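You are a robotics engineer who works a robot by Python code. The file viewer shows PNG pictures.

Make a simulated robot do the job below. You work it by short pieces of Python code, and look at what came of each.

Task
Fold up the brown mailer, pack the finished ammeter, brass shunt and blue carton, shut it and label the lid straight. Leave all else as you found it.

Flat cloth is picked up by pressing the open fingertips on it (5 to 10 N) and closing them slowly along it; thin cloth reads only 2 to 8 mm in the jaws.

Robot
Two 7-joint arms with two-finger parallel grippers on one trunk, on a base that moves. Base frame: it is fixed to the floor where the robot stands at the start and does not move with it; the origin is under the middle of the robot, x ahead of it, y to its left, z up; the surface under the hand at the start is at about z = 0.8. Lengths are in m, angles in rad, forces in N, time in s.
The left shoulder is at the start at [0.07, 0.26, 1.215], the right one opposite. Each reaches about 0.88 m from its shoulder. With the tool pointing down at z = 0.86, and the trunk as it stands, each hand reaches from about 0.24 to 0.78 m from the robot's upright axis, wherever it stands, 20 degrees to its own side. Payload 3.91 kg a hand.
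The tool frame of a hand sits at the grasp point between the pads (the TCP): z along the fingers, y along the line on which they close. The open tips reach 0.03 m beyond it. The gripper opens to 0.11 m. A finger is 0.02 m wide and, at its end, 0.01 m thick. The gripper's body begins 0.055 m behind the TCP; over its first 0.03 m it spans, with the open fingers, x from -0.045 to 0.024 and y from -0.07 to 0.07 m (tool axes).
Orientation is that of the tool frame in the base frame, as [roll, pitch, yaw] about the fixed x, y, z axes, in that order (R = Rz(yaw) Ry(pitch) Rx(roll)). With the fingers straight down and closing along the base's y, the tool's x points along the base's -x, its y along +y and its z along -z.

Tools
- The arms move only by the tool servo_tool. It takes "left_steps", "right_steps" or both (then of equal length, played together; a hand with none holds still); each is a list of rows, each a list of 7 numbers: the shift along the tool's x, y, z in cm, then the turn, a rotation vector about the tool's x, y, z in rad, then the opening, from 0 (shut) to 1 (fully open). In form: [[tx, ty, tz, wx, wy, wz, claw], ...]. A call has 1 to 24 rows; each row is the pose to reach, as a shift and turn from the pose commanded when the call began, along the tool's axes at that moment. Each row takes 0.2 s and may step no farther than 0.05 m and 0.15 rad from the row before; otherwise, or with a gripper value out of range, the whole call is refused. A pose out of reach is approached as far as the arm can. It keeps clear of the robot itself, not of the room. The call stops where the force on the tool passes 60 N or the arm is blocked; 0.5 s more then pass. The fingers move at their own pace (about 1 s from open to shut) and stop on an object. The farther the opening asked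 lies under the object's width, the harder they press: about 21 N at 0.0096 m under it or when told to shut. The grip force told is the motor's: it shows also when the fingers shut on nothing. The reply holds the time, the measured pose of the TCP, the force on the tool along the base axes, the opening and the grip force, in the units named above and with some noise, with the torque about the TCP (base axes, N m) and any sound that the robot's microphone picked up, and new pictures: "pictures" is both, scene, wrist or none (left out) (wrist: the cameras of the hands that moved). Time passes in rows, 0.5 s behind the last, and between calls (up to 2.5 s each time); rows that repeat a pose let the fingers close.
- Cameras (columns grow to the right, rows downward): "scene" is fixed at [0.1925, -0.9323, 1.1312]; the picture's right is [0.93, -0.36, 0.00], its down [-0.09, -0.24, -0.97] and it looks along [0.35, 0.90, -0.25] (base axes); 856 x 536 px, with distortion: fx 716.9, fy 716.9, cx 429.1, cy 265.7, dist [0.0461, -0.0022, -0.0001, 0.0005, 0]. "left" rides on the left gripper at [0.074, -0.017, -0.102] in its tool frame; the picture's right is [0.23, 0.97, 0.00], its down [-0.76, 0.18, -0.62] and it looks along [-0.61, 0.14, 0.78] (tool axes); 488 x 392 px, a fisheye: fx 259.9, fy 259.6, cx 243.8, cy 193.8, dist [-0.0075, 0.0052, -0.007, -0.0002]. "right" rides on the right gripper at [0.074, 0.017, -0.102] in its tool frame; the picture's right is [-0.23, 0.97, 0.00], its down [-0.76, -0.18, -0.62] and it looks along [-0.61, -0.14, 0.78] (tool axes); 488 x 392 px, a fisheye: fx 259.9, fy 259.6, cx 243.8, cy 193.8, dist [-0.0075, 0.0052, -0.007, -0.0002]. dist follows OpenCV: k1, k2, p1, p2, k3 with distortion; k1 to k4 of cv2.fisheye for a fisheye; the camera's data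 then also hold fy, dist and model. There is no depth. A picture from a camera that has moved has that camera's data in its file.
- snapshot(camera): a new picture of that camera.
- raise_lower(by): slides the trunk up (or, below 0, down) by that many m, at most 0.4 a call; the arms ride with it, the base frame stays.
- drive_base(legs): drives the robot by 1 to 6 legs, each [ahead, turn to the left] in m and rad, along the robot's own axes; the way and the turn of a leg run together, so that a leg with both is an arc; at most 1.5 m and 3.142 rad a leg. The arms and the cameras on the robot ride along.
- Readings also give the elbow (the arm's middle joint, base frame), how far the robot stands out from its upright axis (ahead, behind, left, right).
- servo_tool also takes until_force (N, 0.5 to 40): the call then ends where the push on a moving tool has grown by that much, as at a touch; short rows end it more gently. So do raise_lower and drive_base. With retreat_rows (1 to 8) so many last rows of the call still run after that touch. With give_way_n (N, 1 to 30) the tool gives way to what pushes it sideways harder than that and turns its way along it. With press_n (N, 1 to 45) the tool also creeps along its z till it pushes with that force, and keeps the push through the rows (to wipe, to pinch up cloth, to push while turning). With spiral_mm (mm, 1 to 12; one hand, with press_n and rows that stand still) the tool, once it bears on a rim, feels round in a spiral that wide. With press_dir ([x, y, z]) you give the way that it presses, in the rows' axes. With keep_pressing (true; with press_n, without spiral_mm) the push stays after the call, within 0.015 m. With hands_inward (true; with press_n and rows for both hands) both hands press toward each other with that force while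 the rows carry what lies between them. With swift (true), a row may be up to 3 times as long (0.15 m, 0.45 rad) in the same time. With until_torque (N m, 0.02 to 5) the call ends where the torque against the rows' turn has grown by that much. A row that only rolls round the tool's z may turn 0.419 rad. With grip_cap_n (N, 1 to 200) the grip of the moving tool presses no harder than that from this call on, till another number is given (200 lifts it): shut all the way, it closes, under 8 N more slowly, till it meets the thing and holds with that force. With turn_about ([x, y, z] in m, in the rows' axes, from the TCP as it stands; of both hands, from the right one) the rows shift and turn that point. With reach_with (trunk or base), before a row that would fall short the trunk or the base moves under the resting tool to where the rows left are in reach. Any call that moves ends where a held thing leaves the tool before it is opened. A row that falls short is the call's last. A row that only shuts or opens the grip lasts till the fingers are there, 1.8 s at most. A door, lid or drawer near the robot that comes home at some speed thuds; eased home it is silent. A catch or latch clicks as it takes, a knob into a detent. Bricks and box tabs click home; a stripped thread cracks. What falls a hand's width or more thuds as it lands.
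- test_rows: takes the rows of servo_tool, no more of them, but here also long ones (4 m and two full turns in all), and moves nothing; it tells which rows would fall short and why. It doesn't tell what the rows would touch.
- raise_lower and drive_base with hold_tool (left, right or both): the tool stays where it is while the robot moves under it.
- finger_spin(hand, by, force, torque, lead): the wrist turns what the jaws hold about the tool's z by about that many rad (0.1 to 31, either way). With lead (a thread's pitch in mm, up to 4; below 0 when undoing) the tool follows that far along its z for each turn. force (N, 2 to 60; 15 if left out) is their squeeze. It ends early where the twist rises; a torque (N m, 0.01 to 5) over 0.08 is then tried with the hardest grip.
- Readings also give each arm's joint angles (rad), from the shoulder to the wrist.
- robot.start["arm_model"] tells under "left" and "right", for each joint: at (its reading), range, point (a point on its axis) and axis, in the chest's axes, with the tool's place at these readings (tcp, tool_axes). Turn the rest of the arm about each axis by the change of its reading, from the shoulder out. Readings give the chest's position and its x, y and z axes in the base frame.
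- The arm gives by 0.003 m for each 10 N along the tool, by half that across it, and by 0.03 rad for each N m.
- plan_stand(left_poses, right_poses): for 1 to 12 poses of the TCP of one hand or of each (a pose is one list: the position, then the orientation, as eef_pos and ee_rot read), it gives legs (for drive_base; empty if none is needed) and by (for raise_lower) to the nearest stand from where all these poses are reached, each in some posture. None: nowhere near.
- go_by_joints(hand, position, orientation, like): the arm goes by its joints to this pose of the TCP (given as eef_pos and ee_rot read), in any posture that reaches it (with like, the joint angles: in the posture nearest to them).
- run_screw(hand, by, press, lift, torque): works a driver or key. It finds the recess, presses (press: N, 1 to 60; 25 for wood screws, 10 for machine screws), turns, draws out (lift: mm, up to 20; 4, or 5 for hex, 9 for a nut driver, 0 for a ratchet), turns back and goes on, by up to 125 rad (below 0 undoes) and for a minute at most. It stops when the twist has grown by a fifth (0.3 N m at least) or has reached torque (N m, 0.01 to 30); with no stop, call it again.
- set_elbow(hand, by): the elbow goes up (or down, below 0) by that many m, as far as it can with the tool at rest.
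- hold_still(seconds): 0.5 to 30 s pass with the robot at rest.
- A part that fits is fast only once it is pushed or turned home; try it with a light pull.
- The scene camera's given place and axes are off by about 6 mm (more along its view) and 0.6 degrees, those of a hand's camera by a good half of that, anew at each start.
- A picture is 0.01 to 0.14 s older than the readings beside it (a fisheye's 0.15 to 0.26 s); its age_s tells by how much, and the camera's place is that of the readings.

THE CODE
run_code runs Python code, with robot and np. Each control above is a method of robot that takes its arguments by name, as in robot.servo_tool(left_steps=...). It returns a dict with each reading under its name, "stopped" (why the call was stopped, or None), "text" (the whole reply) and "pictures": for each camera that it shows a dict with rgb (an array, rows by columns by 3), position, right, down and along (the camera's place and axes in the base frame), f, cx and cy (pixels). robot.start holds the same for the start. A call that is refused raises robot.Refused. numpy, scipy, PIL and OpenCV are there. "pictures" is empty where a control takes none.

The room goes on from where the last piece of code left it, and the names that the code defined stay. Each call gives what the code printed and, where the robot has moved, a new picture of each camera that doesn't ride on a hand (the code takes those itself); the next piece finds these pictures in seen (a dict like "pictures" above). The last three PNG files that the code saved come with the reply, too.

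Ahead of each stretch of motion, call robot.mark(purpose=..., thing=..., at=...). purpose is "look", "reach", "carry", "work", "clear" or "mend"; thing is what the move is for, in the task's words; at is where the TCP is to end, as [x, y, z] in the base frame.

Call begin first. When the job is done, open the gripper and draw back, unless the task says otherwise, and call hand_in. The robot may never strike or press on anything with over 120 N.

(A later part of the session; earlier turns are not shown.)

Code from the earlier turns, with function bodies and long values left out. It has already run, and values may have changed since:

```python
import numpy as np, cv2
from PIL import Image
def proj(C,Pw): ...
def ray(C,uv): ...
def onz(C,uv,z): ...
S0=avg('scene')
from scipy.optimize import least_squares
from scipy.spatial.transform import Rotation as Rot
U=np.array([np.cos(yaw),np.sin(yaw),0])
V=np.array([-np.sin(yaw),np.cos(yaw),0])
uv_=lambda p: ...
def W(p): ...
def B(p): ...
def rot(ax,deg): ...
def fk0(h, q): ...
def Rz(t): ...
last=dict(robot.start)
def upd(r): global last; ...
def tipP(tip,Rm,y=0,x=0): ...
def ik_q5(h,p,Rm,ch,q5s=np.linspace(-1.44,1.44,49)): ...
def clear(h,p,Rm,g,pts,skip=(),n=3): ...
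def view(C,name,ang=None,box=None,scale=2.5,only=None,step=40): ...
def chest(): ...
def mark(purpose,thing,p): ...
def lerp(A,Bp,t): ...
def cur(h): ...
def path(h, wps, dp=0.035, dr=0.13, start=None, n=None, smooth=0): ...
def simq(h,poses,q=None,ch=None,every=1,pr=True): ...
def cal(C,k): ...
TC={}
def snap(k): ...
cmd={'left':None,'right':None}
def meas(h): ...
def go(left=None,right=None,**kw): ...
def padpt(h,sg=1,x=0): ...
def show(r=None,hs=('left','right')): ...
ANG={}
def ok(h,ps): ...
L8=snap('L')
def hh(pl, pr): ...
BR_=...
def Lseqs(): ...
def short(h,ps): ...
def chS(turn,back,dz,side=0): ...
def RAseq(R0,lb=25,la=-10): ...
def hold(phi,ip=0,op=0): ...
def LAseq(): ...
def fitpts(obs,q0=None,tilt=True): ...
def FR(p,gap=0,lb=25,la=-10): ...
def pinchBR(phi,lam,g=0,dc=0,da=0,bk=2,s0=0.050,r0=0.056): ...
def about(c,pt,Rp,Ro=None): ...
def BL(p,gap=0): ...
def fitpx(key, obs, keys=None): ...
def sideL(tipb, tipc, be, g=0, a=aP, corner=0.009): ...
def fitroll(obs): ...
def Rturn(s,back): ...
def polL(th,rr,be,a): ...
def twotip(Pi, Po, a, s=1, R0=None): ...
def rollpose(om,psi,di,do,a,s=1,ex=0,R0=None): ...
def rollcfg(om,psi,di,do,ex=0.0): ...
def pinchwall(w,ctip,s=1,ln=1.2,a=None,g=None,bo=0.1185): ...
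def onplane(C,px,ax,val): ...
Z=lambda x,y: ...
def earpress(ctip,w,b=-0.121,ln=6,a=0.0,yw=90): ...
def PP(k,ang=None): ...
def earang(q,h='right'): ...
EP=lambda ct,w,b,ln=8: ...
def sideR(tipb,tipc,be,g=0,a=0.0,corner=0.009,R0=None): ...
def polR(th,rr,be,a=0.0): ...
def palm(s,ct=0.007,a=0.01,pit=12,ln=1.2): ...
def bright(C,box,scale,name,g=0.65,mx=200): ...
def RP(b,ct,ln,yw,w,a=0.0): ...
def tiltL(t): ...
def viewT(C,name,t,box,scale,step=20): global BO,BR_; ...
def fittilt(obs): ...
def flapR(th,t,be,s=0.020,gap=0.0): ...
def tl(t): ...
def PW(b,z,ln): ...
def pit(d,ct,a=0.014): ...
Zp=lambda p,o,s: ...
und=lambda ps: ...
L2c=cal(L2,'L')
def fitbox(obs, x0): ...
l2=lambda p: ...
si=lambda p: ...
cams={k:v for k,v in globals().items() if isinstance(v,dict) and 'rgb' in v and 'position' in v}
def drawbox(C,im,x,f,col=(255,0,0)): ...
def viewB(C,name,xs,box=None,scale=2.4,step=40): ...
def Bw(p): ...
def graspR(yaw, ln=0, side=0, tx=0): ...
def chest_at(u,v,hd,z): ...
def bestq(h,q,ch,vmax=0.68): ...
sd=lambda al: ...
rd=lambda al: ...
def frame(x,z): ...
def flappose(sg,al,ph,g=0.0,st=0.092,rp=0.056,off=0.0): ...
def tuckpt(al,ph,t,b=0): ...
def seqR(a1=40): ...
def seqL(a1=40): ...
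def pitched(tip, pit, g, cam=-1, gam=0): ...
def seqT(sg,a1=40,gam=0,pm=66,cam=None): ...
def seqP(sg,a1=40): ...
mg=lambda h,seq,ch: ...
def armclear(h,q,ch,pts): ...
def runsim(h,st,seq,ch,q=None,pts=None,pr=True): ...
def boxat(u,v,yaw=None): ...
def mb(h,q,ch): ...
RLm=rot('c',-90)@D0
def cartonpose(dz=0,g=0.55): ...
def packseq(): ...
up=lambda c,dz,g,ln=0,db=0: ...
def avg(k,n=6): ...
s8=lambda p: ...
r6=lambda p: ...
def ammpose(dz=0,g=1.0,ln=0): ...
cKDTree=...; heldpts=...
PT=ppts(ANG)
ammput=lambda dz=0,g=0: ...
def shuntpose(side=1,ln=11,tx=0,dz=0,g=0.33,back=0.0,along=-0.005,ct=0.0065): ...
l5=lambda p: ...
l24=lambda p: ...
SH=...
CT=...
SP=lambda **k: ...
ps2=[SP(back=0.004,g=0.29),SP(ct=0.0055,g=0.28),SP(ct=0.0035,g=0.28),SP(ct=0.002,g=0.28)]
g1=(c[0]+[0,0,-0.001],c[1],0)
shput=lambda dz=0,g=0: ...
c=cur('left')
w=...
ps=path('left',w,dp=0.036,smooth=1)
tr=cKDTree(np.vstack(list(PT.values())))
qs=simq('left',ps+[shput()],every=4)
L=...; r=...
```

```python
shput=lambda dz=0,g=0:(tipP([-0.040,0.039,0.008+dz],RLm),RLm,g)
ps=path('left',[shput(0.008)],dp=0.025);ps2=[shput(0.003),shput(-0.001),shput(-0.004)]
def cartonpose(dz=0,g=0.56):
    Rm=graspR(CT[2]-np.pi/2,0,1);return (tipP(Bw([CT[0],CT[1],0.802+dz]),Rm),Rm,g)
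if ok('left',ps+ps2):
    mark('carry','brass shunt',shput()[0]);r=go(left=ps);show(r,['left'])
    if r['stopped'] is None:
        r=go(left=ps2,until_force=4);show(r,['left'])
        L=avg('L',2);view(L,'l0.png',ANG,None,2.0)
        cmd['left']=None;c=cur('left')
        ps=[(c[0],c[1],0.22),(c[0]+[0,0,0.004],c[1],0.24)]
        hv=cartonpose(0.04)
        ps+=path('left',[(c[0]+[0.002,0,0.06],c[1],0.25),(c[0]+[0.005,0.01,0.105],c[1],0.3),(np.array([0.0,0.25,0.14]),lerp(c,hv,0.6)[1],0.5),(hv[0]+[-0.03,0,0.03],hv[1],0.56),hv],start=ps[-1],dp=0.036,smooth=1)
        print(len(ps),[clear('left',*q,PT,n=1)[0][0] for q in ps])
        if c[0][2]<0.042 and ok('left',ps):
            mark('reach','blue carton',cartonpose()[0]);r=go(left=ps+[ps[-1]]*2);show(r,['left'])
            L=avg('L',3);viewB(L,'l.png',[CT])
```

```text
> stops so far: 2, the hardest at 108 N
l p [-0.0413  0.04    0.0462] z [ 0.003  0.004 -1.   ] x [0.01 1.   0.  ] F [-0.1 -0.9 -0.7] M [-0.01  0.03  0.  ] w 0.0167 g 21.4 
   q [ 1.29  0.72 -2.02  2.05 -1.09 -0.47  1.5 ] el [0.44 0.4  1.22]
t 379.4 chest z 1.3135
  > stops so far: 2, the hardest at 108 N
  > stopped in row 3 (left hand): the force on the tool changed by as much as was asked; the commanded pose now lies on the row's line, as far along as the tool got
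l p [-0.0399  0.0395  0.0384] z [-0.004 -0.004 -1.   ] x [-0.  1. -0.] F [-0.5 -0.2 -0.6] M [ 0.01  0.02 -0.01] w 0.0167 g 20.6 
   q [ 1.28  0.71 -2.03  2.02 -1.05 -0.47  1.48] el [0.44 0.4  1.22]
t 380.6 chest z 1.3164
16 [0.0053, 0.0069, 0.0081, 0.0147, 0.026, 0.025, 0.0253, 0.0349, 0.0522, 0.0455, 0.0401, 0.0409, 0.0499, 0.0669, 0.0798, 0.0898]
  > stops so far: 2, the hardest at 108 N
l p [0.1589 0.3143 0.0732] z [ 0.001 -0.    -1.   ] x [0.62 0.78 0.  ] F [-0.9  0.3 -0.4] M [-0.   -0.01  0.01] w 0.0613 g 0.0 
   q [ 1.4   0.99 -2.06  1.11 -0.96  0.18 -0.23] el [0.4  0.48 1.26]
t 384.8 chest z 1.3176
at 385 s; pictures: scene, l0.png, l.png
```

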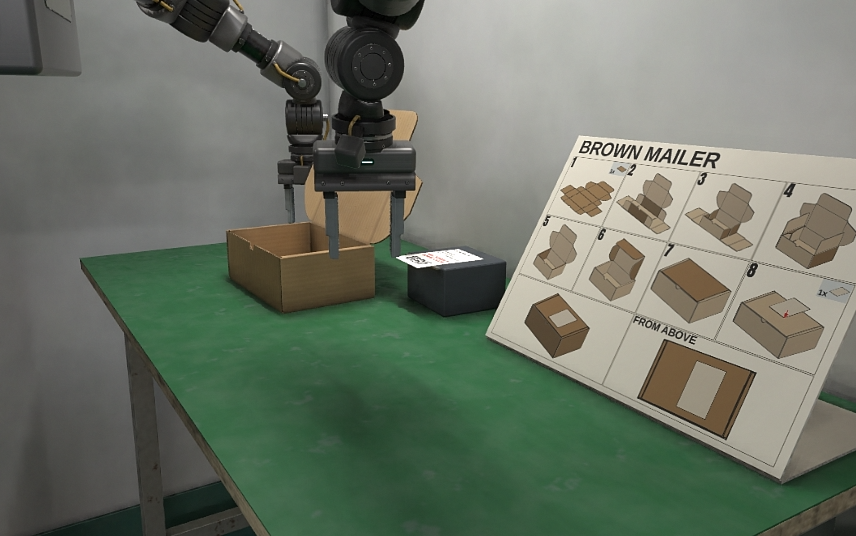

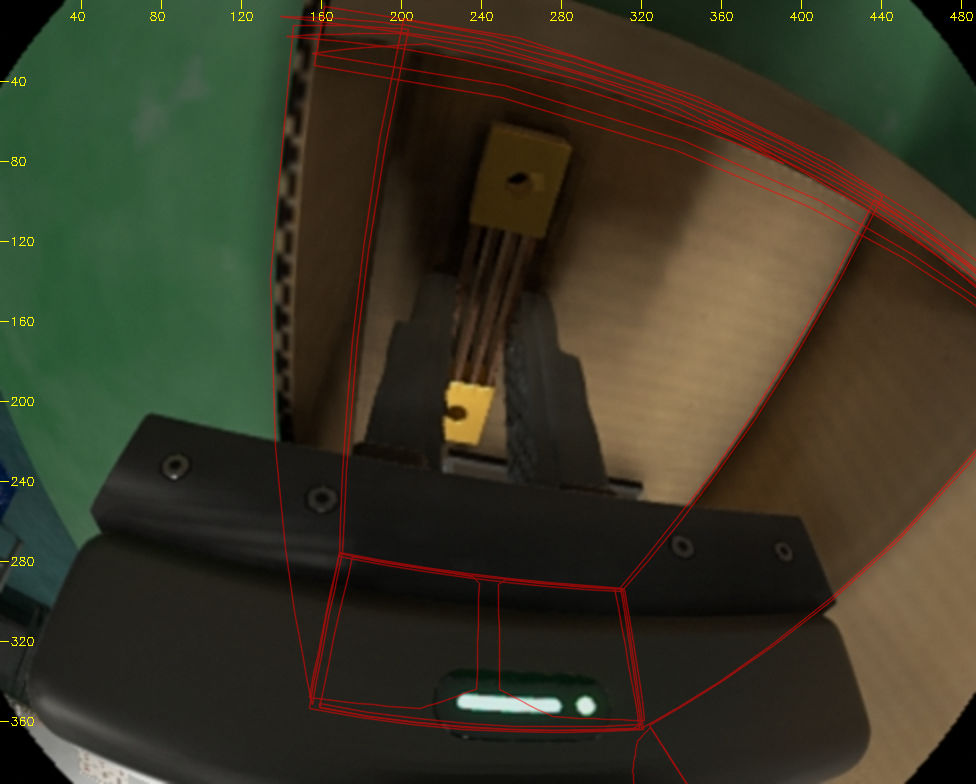

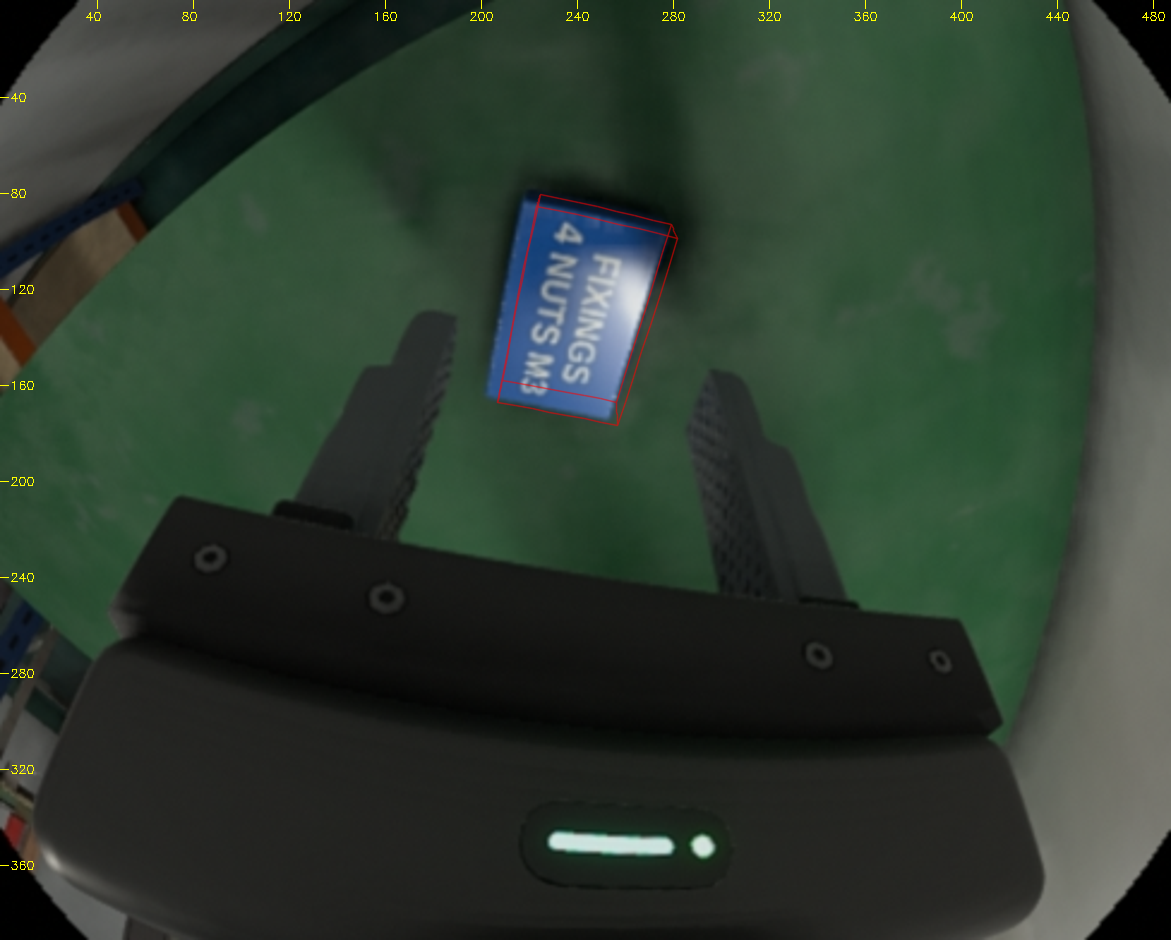

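```python
def fitxy(x0,obs):
    def pt(x,k): return np.array([x[0],x[1],0.8])+Rz(x[2])@np.array([k[0]*x0[3]/2,k[1]*x0[4]/2,k[2]*x0[5]])
    so=least_squares(lambda x:np.concatenate([proj(C,pt(x,k)[None])[0]-px for C,k,px in obs]),x0[:3]);print(so.x.round(4),so.fun.round(1));return np.r_[so.x,x0[3:]]
CT=fitxy(CT,[(L,(1,1,1),l24((523,200))),(L,(1,-1,1),l24((669,236))),(L,(-1,-1,1),l24((609,420))),(L,(-1,1,1),l24((486,396)))])
cmd['left']=None;g0=cartonpose(0.0012,0.5)
ps=path('left',[g0],dp=0.015)
ctput=lambda dz=0,g=0:(tipP([0.003,0.048,0.0062+dz],RLm),RLm,g)
if ok('left',ps):
    mark('reach','blue carton',g0[0]);r=go(left=ps+[(g0[0],g0[1],0.4),(g0[0],g0[1],0),(g0[0],g0[1],0)],grip_cap_n=11);show(r,['left'])
    if 0.03<last['left_width']<0.045:
        c=cur('left')
        w=[(c[0]+[-0.01,0,0.05],c[1],0),(np.array([0.005,0.262,0.14]),lerp(c,ctput(),0.6)[1],0),(ctput(0.102)[0]+[-0.008,0.06,0],RLm,0),ctput(0.098)]
        ps=[(c[0]+[0,0,0.006],c[1],0)]+path('left',w,dp=0.036,smooth=1)
        print(len(ps),[round(float(min(tr.query(heldpts(q,(-.033,.033),(-.02,.02),.019,.034))[0].min(),clear('left',*q,PT,n=1)[0][0])),3) for q in ps],clear('left',*ctput(0,0.43),PT,n=3))
        if ok('left',ps+[ctput()]):
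            mark('carry','blue carton',ctput()[0]);r=go(left=ps+[ps[-1]]*2);show(r,['left'])
            L=avg('L',3);S=snap('S');view(L,'l.png',ANG,None,2.2)
```

```text
[0.5069 0.5689 1.1064] [ 1.2  0.2 -0.8 -1.1 -0.7  0.4  0.3  0.5]
  > stops so far: 2, the hardest at 108 N
l p [0.1597 0.3161 0.0313] z [-0.001 -0.002 -1.   ] x [ 0.62  0.78 -0.  ] F [ 0.3 -0.2  0.9] M [-0.01  0.02 -0.02] w 0.0391 g 10.1 
   q [ 1.3   0.93 -2.05  0.99 -0.88  0.22 -0.25] el [0.4  0.47 1.24]
t 386.9 chest z 1.3171
13 [0.087, 0.086, 0.074, 0.063, 0.054, 0.048, 0.04, 0.047, 0.038, 0.02, 0.019, 0.017, 0.032] [(0.0032, 'tip+', 'base'), (0.0032, 'tip-', 'base'), (0.0056, 'body', 'lid')]
  > stops so far: 2, the hardest at 108 N
l p [0.0027 0.0486 0.1332] z [ 0.005  0.002 -1.   ] x [0. 1. 0.] F [ 0.1 -0.4  0.9] M [-0.01  0.02 -0.01] w 0.0391 g 10.2 
   q [ 1.49  0.78 -1.94  2.12 -1.23 -0.26  1.54] el [0.44 0.42 1.28]
t 390.2 chest z 1.3149
at 390 s; pictures: scene, l.png
```

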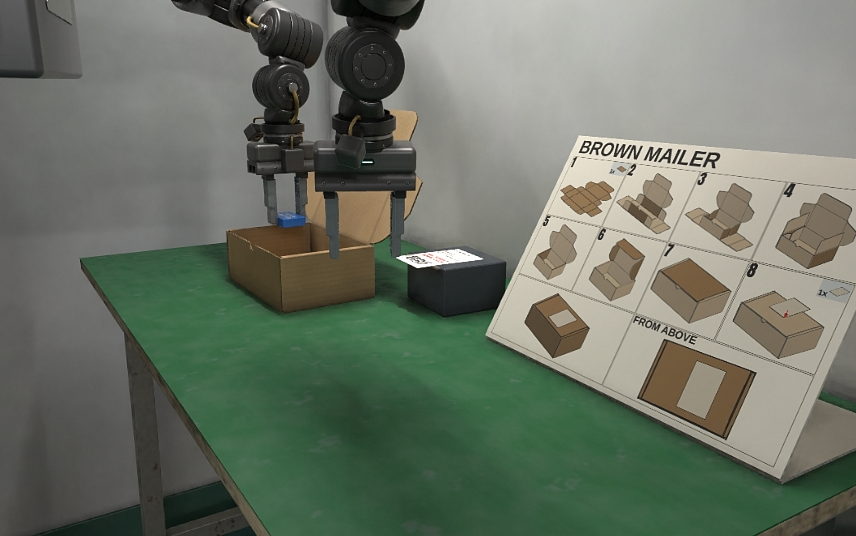

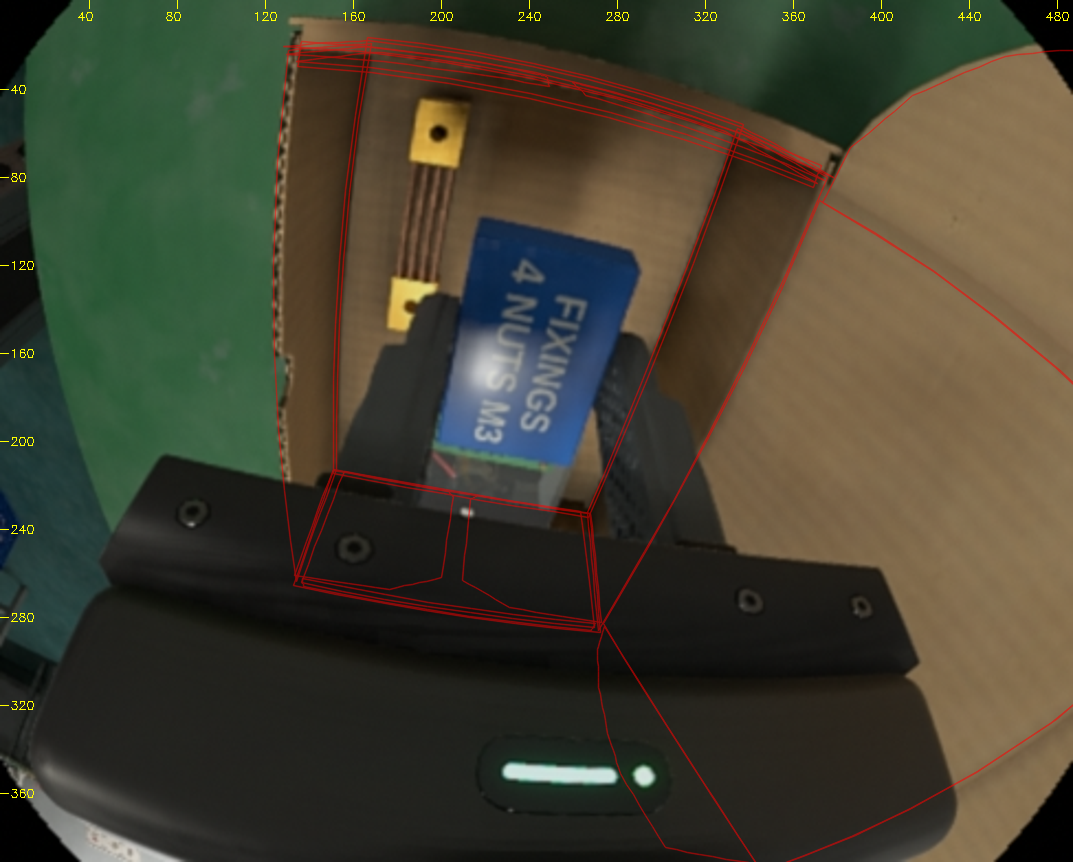

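```python
print('shunt edge',[B(onz(L,Zp(p,(0,0),2.2),0.815)).round(4) for p in[(469,102),(460,168),(420,99),(388,330)]])
Rc=rot('b',-3)@RLm
ctput=lambda dz=0,g=0:(tipP([0.008,0.050,0.0053+dz],Rc),Rc,g)
print(clear('left',*ctput(0,0.42),PT,n=4))
ps=path('left',[(ctput(0.05)[0]+[-0.002,0,0],Rc,0),ctput(0.008)],dp=0.025);ps2=[ctput(0.003),ctput(-0.001),ctput(-0.003)]
if ok('left',ps+ps2):
    mark('carry','blue carton',ctput()[0]);r=go(left=ps);show(r,['left'])
    if r['stopped'] is None:
        r=go(left=ps2,until_force=3.5);show(r,['left'])
        L=avg('L',2);view(L,'l0.png',ANG,None,2.0)
```

```text
shunt edge [array([-0.0307,  0.0971,  0.015 ]), array([-0.029 ,  0.0704,  0.015 ]), array([-0.0492,  0.0951,  0.015 ]), array([-0.0487, -0.0082,  0.015 ])]
[(0.0007, 'tip-', 'base'), (0.0035, 'tip+', 'base'), (0.0062, 'body', 'lid'), (0.0086, 'body', 'back')]
  > stops so far: 2, the hardest at 108 N
l p [0.0072 0.0503 0.0433] z [ 0.055  0.002 -0.998] x [-0.  1.  0.] F [-0.2  0.2  0. ] M [ 0.01 -0.    0.  ] w 0.0391 g 9.4 
   q [ 1.3   0.74 -1.99  1.93 -1.04 -0.45  1.36] el [0.44 0.41 1.22]
t 391.4 chest z 1.3164
  > stops so far: 2, the hardest at 108 N
  > stopped in row 3 (left hand): the force on the tool changed by as much as was asked; the commanded pose now lies on the row's line, as far along as the tool got
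l p [0.006  0.0495 0.0366] z [ 0.054  0.002 -0.999] x [-0.  1.  0.] F [ 0.5 -0.1  0.7] M [-0.02  0.02  0.01] w 0.0391 g 9.7 
   q [ 1.28  0.74 -1.99  1.91 -1.03 -0.45  1.35] el [0.44 0.41 1.22]
t 392.6 chest z 1.3157
at 393 s; pictures: scene, l0.png
```

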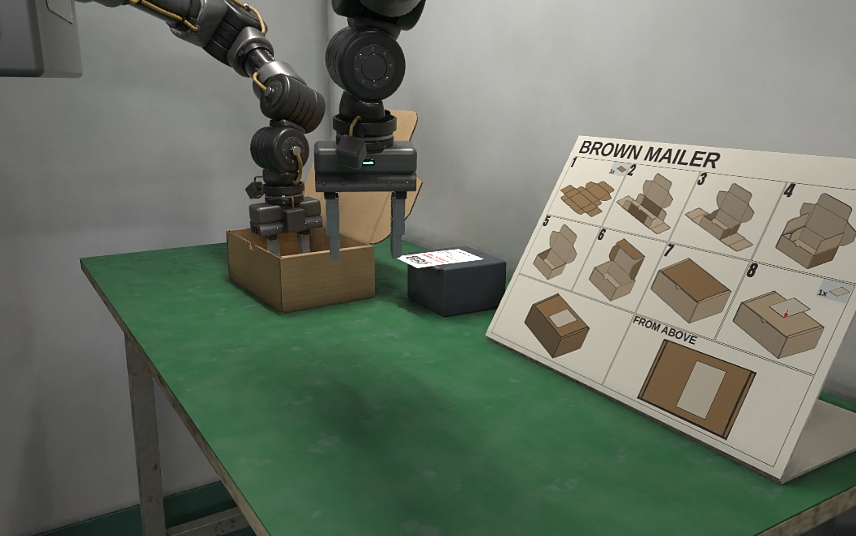

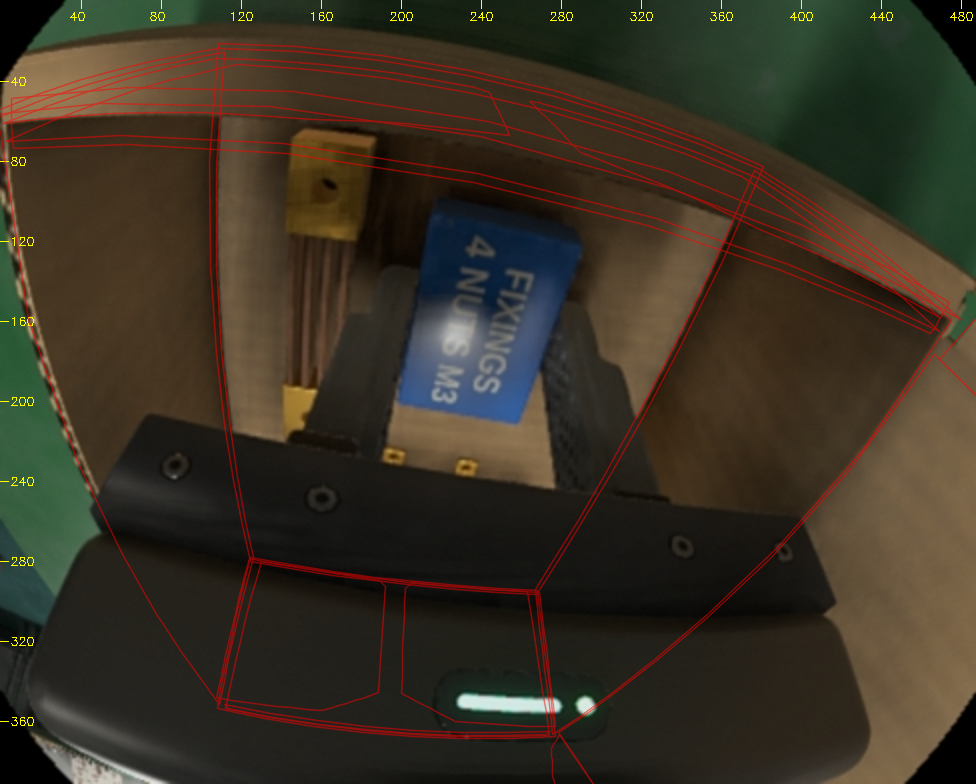

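```python
rx,ry,rh=last['robot x, y, heading'];u0,v0=uv_(np.array([rx,ry,0]))[:2];y0=np.arctan2(U[1],U[0]);h0=np.degrees(rh-y0);print(u0,v0,h0)
res=[]
for back in(0.06,0.11,0.16,0.21):
  for hd in(0,7,14,21):
    u,v=u0-back*np.cos(np.radians(h0)),v0-back*np.sin(np.radians(h0))
    for z in(1.36,1.42):
        ch=chest_at(u,v,hd,z)
        f=lambda h,sq:[mb(h,q,ch) for q in sq]
        pR=f('right',seqP(-1));pL=f('left',seqP(1))
        for nm,h,sg,gam,po in(('L0','left',1,0,pR),('R20','right',-1,20,pL)):
            m=f(h,seqT(sg,gam=gam));res.append((min(m+po),nm,back,hd,z,m,po))
for x in sorted(res,reverse=True)[:12]: print(x[:5],np.array(x[5]),np.array(x[6]))
R=avg('R',3);view(bright(R,0,0,0),'r.png',None,(380,0,488,300),3.5,step=20)
view(bright(S0,0,0,0),'s.png',None,(0,200,430,536),2.4)
```

```text
-0.0032 -0.0043 -11.388311863498885
(np.float64(0.24), 'R20', 0.11, 7, 1.42) [0.29 0.34 0.24 0.61 0.33 0.46 0.54 0.36 0.36 0.52] [0.29 0.38 0.4  0.75 0.53 0.47 0.56]
(np.float64(0.22), 'L0', 0.11, 7, 1.42) [0.29 0.38 0.4  0.75 0.47 0.29 0.41 0.3  0.28 0.22] [0.29 0.34 0.24 0.61 0.4  0.29 0.38]
(np.float64(0.19), 'R20', 0.06, 0, 1.42) [0.19 0.22 0.19 0.52 0.29 0.44 0.49 0.24 0.3  0.38] [0.38 0.42 0.29 0.52 0.32 0.38 0.54]
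(np.float64(0.15), 'L0', 0.11, 7, 1.36) [0.27 0.36 0.38 0.62 0.32 0.2  0.29 0.28 0.27 0.45] [0.29 0.38 0.18 0.43 0.25 0.15 0.2 ]
(np.float64(0.12), 'R20', 0.06, 0, 1.36) [0.22 0.26 0.12 0.39 0.14 0.26 0.38 0.33 0.28 0.36] [0.31 0.38 0.23 0.37 0.16 0.25 0.37]
(np.float64(0.11), 'R20', 0.06, 7, 1.42) [0.38 0.39 0.11 0.49 0.23 0.37 0.49 0.27 0.29 0.35] [0.37 0.4  0.37 0.6  0.4  0.42 0.56]
(np.float64(0.11), 'L0', 0.06, 7, 1.42) [0.37 0.4  0.37 0.6  0.33 0.15 0.27 0.15 0.15 0.17] [0.38 0.39 0.11 0.49 0.29 0.16 0.29]
(np.float64(0.08), 'R20', 0.06, 7, 1.36) [0.38 0.38 0.08 0.33 0.08 0.2  0.33 0.23 0.25 0.4 ] [0.31 0.38 0.29 0.46 0.24 0.3  0.39]
(np.float64(0.08), 'L0', 0.06, 14, 1.36) [0.29 0.38 0.36 0.56 0.27 0.14 0.27 0.24 0.22 0.46] [0.38 0.38 0.1  0.28 0.08 0.17 0.16]
(np.float64(0.06), 'R20', 0.11, 7, 1.36) [0.29 0.38 0.18 0.43 0.18 0.3  0.4  0.38 0.37 0.5 ] [0.27 0.36 0.38 0.62 0.06 0.38 0.47]
(np.float64(0.06), 'R20', 0.06, 14, 1.42) [0.38 0.41 0.06 0.42 0.17 0.28 0.39 0.18 0.2  0.18] [0.3  0.38 0.4  0.7  0.48 0.47 0.56]
(np.float64(0.05), 'L0', 0.06, 7, 1.36) [0.31 0.38 0.29 0.46 0.18 0.05 0.16 0.14 0.12 0.43] [0.38 0.38 0.08 0.33 0.14 0.15 0.14]
at 393 s; pictures: r.png, s.png
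```

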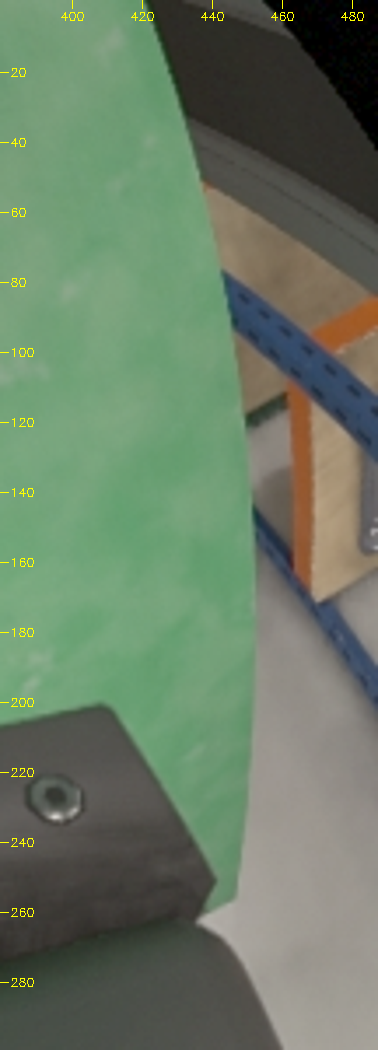

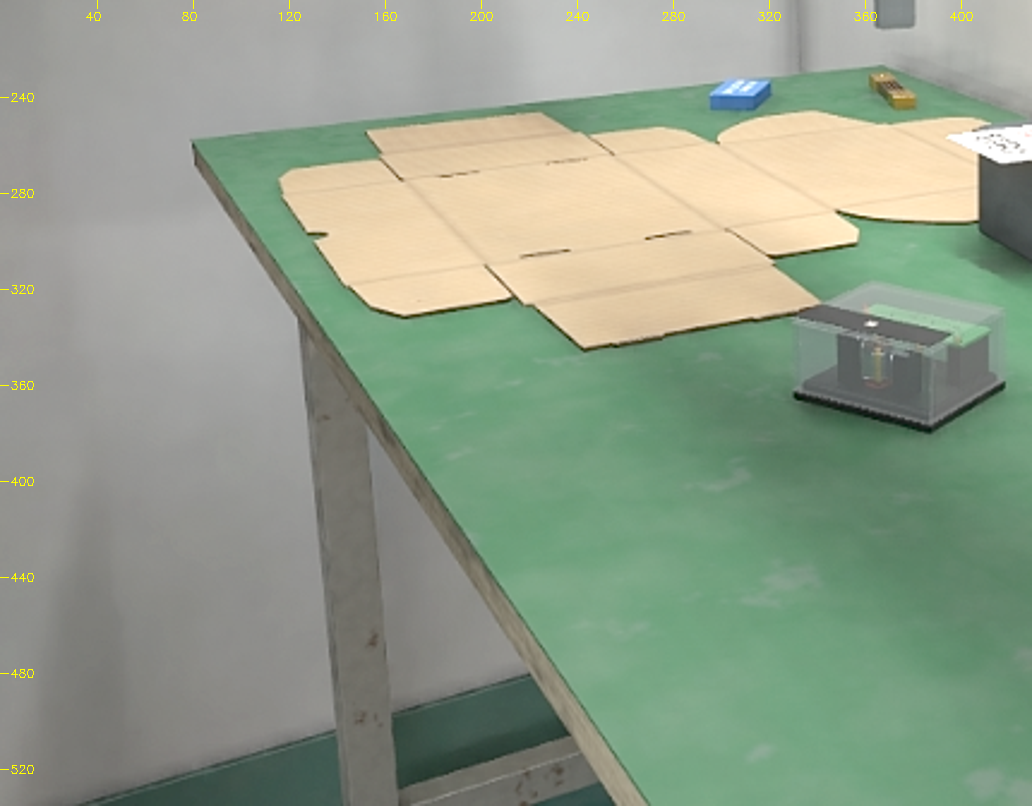

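```python
def camfrom(pos,rpy,k='R'):
    Rm=Rot.from_euler('xyz',rpy).as_matrix();C=dict(R if k=='R' else L);t=TC[k]
    C.update(position=np.array(pos)+Rm@t['position'],right=Rm@t['right'],down=Rm@t['down'],along=Rm@t['along']);return C
Ca=camfrom([0.3464,0.1555,0.9094],[-3.136,0.14,-1.366])
def az(C,px): d=ray(C,np.array(px,float));return np.degrees(np.arctan2(d@V,d@U)),np.degrees(np.arcsin(d[2]))
for C,pxs in((Ca,[(440,108),(465,138),(486,168)]),(R,[(445,85),(465,102),(486,120)])):
    print(uv_(C['position']),[np.round(az(C,p),1) for p in pxs])
print('floor edge',[uv_(onz(Ca,np.array(p,float),0)) for p in[(445,64),(480,68)]])
pA,pB=uv_(Ca['position'])[:2],uv_(R['position'])[:2];a1=np.radians(az(Ca,(465,138))[0]);a2=np.radians(az(R,(465,102))[0])
t=np.linalg.solve(np.array([[np.cos(a1),-np.cos(a2)],[np.sin(a1),-np.sin(a2)]]),pB-pA);print(t,pA+t[0]*np.array([np.cos(a1),np.sin(a1)]))
Cb=camfrom(W(np.array([0.1589,0.3143,0.0732])),Rot.from_matrix(BR_@cartonpose()[1]).as_euler('xyz'),'L')
print('left rack foot',uv_(onz(Cb,l24((140,188)),0)),'left wall foot',uv_(onz(Cb,l24((250,95)),0)))
```

```text
[0.3532 0.007  1.    ] [array([146.5, -41.5]), array([145.7, -33.7]), array([144.9, -26.4])]
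[ 0.3462 -0.2772  1.055 ] [array([128.2, -42.7]), array([128.1, -37.5]), array([128.4, -32. ])]
floor edge [array([-0.5668,  0.3796,  0.    ]), array([-0.8491,  0.3817,  0.    ])]
[0.59938545 0.79079057] [-0.14170064  0.34513648]
left rack foot [-0.1699  0.7408  0.    ] left wall foot [0.1247 0.7418 0.    ]
at 393 s; pictures: none, as the robot has not moved
```

```python
Cc=camfrom(W(np.array([-0.0426,0.039,0.1371])),Rot.from_matrix(BR_@RLm).as_euler('xyz'),'L')
print('L over box: blue',az(Cc,(3,240)),uv_(onz(Cc,np.array([5.,258]),0)),'floor',[uv_(onz(Cc,np.array(p,float),0)) for p in[(10,210),(30,200),(20,290)]])
print('carton view: blue low',az(Cb,l24((20,640))),uv_(onz(Cb,l24((40,612)),0)),uv_(onz(Cb,l24((60,700)),0)))
def birdseye(Cs,name,z=0.0,ur=(-1.6,0.6),vr=(-1.4,1.0),res=0.0025):
    us=np.arange(ur[1],ur[0],-res);vs=np.arange(vr[1],vr[0],-res);G=np.array(np.meshgrid(us,vs,indexing='ij')).reshape(2,-1).T
    P=G[:,:1]*np.array(U)[None]+G[:,1:]*np.array(V)[None];P[:,2]=z;outs=[]
    for C in Cs:
        px=proj(C,P).astype(np.float32);d=P-C['position'];okk=(d@C['along'])/np.linalg.norm(d,axis=1)>0.3;px[~okk]=-9
        im=cv2.remap(bright(C,0,0,0)['rgb'],px[:,0].reshape(len(us),-1),px[:,1].reshape(len(us),-1),cv2.INTER_LINEAR)
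        for k in np.arange(-1.5,1.0,0.25):
            i=int((ur[1]-k)/res);j=int((vr[1]-k)/res)
            if 0<=i<len(us): im[i]=(im[i]*0.5+[120,120,0]);cv2.putText(im,'u%.2f'%k,(2,i-2),0,0.45,(255,255,0),1)
            if 0<=j<len(vs): im[:,j]=(im[:,j]*0.5+[120,120,0]);cv2.putText(im,'v%.2f'%k,(j+2,14),0,0.45,(255,255,0),1)
        outs.append(im)
    Image.fromarray(np.hstack(outs)).save(name)
birdseye([R],'f.png')
L=avg('L',3)
for k,v in cams.items():
    if k[0] in 'LR' and abs(v['along'][0])<0.45: print(k,v['along'].round(2))
birdseye([cal(L8,'L')],'f2.png')
```

```text
L over box: blue (np.float64(-133.4185695231054), np.float64(-21.028104771416455)) [-1.6553 -2.0879  0.    ] floor [array([-1.1088, -1.1778,  0.    ]), array([-0.8048, -0.9826,  0.    ]), array([-1.8327, -2.9158,  0.    ])]
carton view: blue low (np.float64(-168.08693415115437), np.float64(-17.498647479300796)) [-1.914  -0.0081  0.    ] [-2.7632 -0.5276  0.    ]
L8 [ 0.29 -0.57 -0.77]
at 393 s; pictures: f.png, f2.png
```

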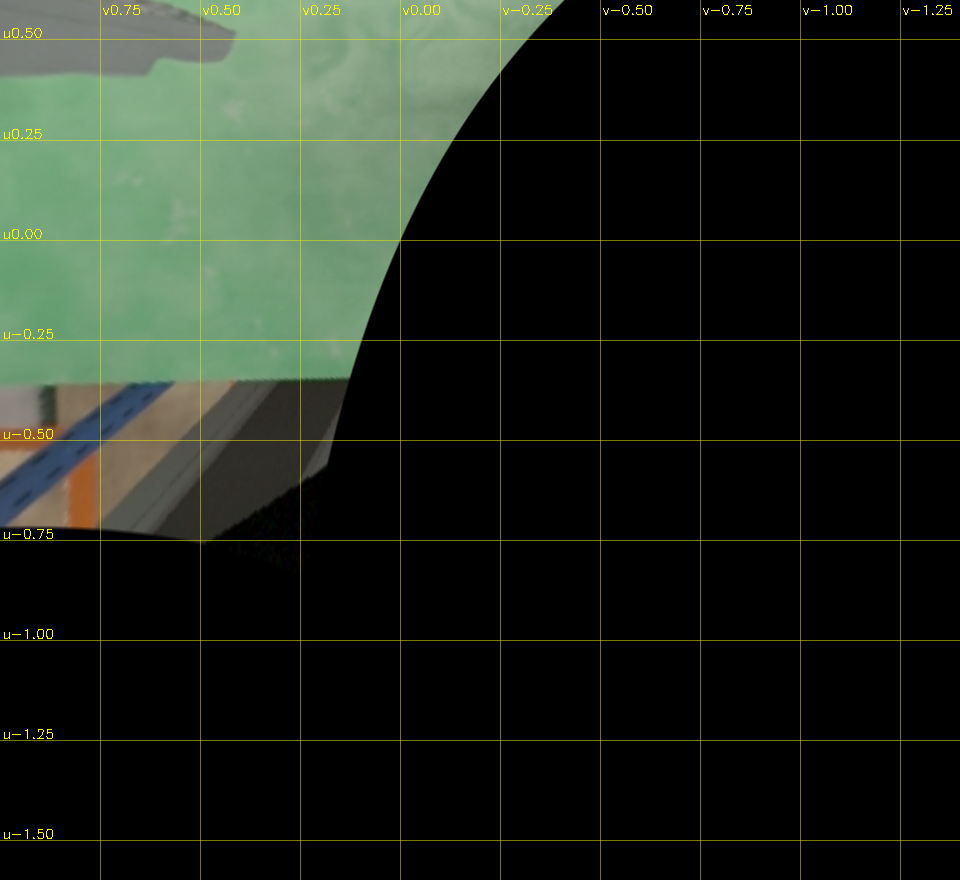

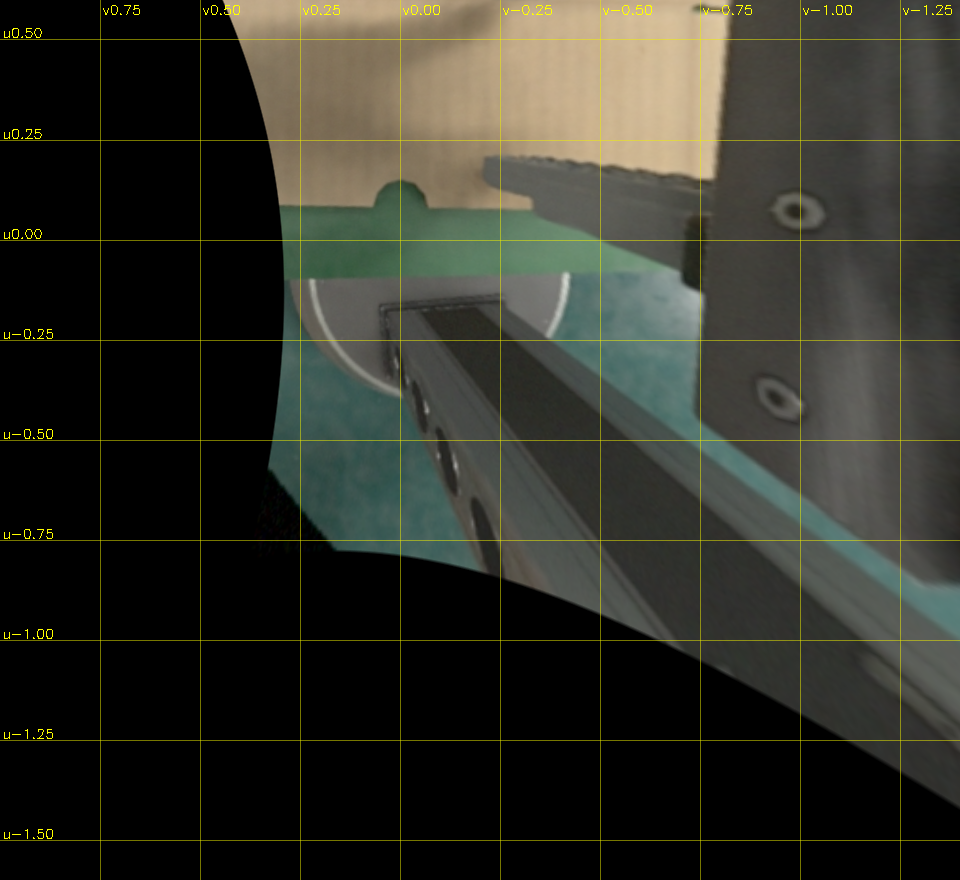

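```python
def rackclear(q,ch):
    cp,cR=ch;P_=np.array([uv_(cp+cR@p) for p in fk0('left',q)[2]]);o=[]
    for i,j,rad in((0,1,.07),(1,3,.065),(3,4,.06)):
        Q=P_[i]+(P_[j]-P_[i])*np.linspace(0,1,12)[:,None];du=np.maximum(Q[:,0]+0.12,0);dv=np.maximum(0.325-Q[:,1],0);o.append((np.hypot(du,dv)-rad).min())
    return round(min(o),3)
def mb2(h,q,ch):
    o=[x for x in ik_q5(h,W(q[0]),BR_@q[1],ch,np.linspace(-1.44,0.6,24)) if x[2]@V<0.68 and x[2][2]>0.95 and x[0][1]<1.8 and x[0][2]<-0.8]
    if not o: return -1,1
    b_=max(o,key=lambda x:x[1]);return round(b_[1],2),(rackclear(b_[0],ch) if h=='left' else 1)
res=[]
for u in(-0.05,-0.075,-0.10):
  for v in(-0.01,-0.035):
    for hd in(1,5,9,13):
        ch=chest_at(u,v,hd,1.42)
        l=[mb2('left',q,ch) for q in seqP(1)];m=[mb2('right',q,ch)[0] for q in seqT(-1,gam=25)]
        res.append((min(m+[x[0] for x in l]),u,v,hd,min(x[1] for x in l),m,[x[0] for x in l]))
for x in sorted(res,reverse=True)[:12]: print(np.array(x[:5]),np.array(x[5]),np.array(x[6]))
```

```text
[ 0.2   -0.075 -0.01   5.     0.046] [0.27 0.29 0.2  0.53 0.27 0.45 0.57 0.33 0.39 0.54] [0.36 0.39 0.38 0.61 0.4  0.47 0.56]
[ 0.2   -0.1   -0.01   9.     0.013] [0.33 0.36 0.2  0.57 0.29 0.45 0.57 0.36 0.42 0.6 ] [0.29 0.38 0.4  0.74 0.52 0.51 0.61]
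[ 0.2   -0.1   -0.035  9.     0.021] [0.25 0.28 0.2  0.54 0.29 0.5  0.59 0.28 0.35 0.53] [0.26 0.38 0.4  0.74 0.52 0.56 0.65]
[ 0.18  -0.05  -0.01   1.     0.084] [0.2  0.23 0.18 0.49 0.26 0.45 0.51 0.31 0.37 0.49] [0.38 0.42 0.31 0.5  0.3  0.39 0.56]
[ 0.17  -0.075 -0.035  5.     0.054] [0.18 0.21 0.17 0.48 0.27 0.48 0.52 0.25 0.32 0.46] [0.35 0.39 0.42 0.36 0.4  0.48 0.62]
[ 0.17  -0.1   -0.01   5.     0.025] [0.17 0.21 0.2  0.54 0.32 0.45 0.58 0.36 0.42 0.54] [0.3  0.38 0.41 0.68 0.46 0.47 0.59]
[ 0.16  -0.075 -0.035  9.     0.042] [0.32 0.35 0.16 0.5  0.24 0.46 0.57 0.29 0.32 0.45] [0.31 0.38 0.42 0.54 0.45 0.51 0.64]
[ 0.13  -0.05  -0.035  5.     0.077] [0.26 0.28 0.13 0.47 0.22 0.46 0.53 0.23 0.3  0.4 ] [0.38 0.41 0.38 0.55 0.34 0.47 0.6 ]
[ 0.13  -0.075 -0.01   9.     0.03 ] [0.38 0.38 0.13 0.51 0.24 0.4  0.52 0.33 0.39 0.53] [0.32 0.38 0.4  0.66 0.45 0.47 0.58]
[ 0.12  -0.075 -0.01   1.     0.063] [0.12 0.14 0.13 0.48 0.31 0.44 0.52 0.33 0.39 0.54] [0.37 0.41 0.37 0.56 0.35 0.44 0.56]
[ 0.11  -0.05  -0.01   5.     0.066] [0.32 0.35 0.11 0.49 0.22 0.4  0.52 0.3  0.37 0.48] [0.38 0.41 0.35 0.55 0.34 0.42 0.56]
[ 0.11  -0.05  -0.035  9.     0.065] [0.37 0.38 0.11 0.44 0.18 0.42 0.53 0.29 0.3  0.38] [0.36 0.4  0.4  0.54 0.38 0.47 0.61]
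at 393 s; pictures: none, as the robot has not moved
```

```python
cmd['left']=None;c=cur('left')
mark('clear','blue carton',c[0]+[0,0,0.105]);r=go(left=[(c[0]+[0.001,0,0.0005],c[1],0.41),(c[0]+[0.001,0,0.002],c[1],0.42),(c[0]+[0.001,0,0.012],c[1],0.42)],grip_cap_n=200);show(r,['left'])
r=upd(robot.raise_lower(by=0.103));cmd['left']=cmd['right']=None;show(r)
Lin=avg('L',4);view(Lin,'l0.png',ANG,None,2.0)
if r['stopped'] is None and meas('left')[0][2]>0.135:
    mark('reach','dust flaps of the brown mailer',np.array([-0.11,0.18,0.15]))
    r=upd(robot.drive_base(legs=[[-0.015,0.27],[-0.052,0]]));show(r);print(uv_(np.r_[last['robot x, y, heading'][:2],0]),np.degrees(last['robot x, y, heading'][2]-y0))
    S=avg('S',3);L=avg('L',3);R=avg('R',3)
    view(L,'l.png',ANG,None,2.0);view(R,'r.png',ANG,None,2.0)
```

```text
> stops so far: 2, the hardest at 108 N
l p [0.0075 0.0497 0.048 ] z [ 0.055  0.002 -0.999] x [-0.  1.  0.] F [-0.2 -0.2  1. ] M [ 0.05 -0.01  0.01] w 0.0462 g 0.0 
   q [ 1.3   0.75 -1.98  1.94 -1.06 -0.44  1.37] el [0.44 0.41 1.23]
t 393.9 chest z 1.3157
  > stops so far: 2, the hardest at 108 N
l p [0.0075 0.0495 0.1506] z [ 0.052  0.002 -0.999] x [-0.  1.  0.] F [-0.6 -0.2 -1.4] M [-0.    0.03  0.01] w 0.0462 g 0.0 
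   q [ 1.3   0.75 -1.98  1.94 -1.06 -0.44  1.37] el [0.44 0.41 1.33]
r p [-0.067  -0.3555  0.2678] z [ 0.059  0.131 -0.99 ] x [-0.42 -0.9  -0.14] F [0.4 0.5 0.9] M [ 0.03  0.   -0.01] w 0.06 g 0.1 
   q [ 1.49  0.4  -1.79  2.01 -1.23 -0.21  1.77] el [ 0.34 -0.46  1.38]
t 395.8 chest z 1.4194
  > stops so far: 2, the hardest at 108 N
l p [-0.1273  0.168   0.151 ] z [ 0.051  0.016 -0.999] x [-0.27  0.96  0.  ] F [-0.3 -0.8 -0.9] M [-0.02  0.02  0.01] w 0.0462 g 0.0 
   q [ 1.3   0.75 -1.98  1.94 -1.06 -0.44  1.37] el [0.24 0.51 1.33]
r p [-0.0918 -0.2414  0.2684] z [ 0.023  0.142 -0.99 ] x [-0.16 -0.98 -0.14] F [-0.5  0.9 -0.4] M [ 0.02 -0.    0.03] w 0.06 g 0.0 
   q [ 1.49  0.4  -1.79  2.01 -1.23 -0.21  1.77] el [ 0.38 -0.36  1.38]
t 398.2 chest z 1.4202
[-0.0724 -0.0108  0.    ] 4.081548605033342
at 398 s; pictures: scene, l0.png, l.png, r.png
```

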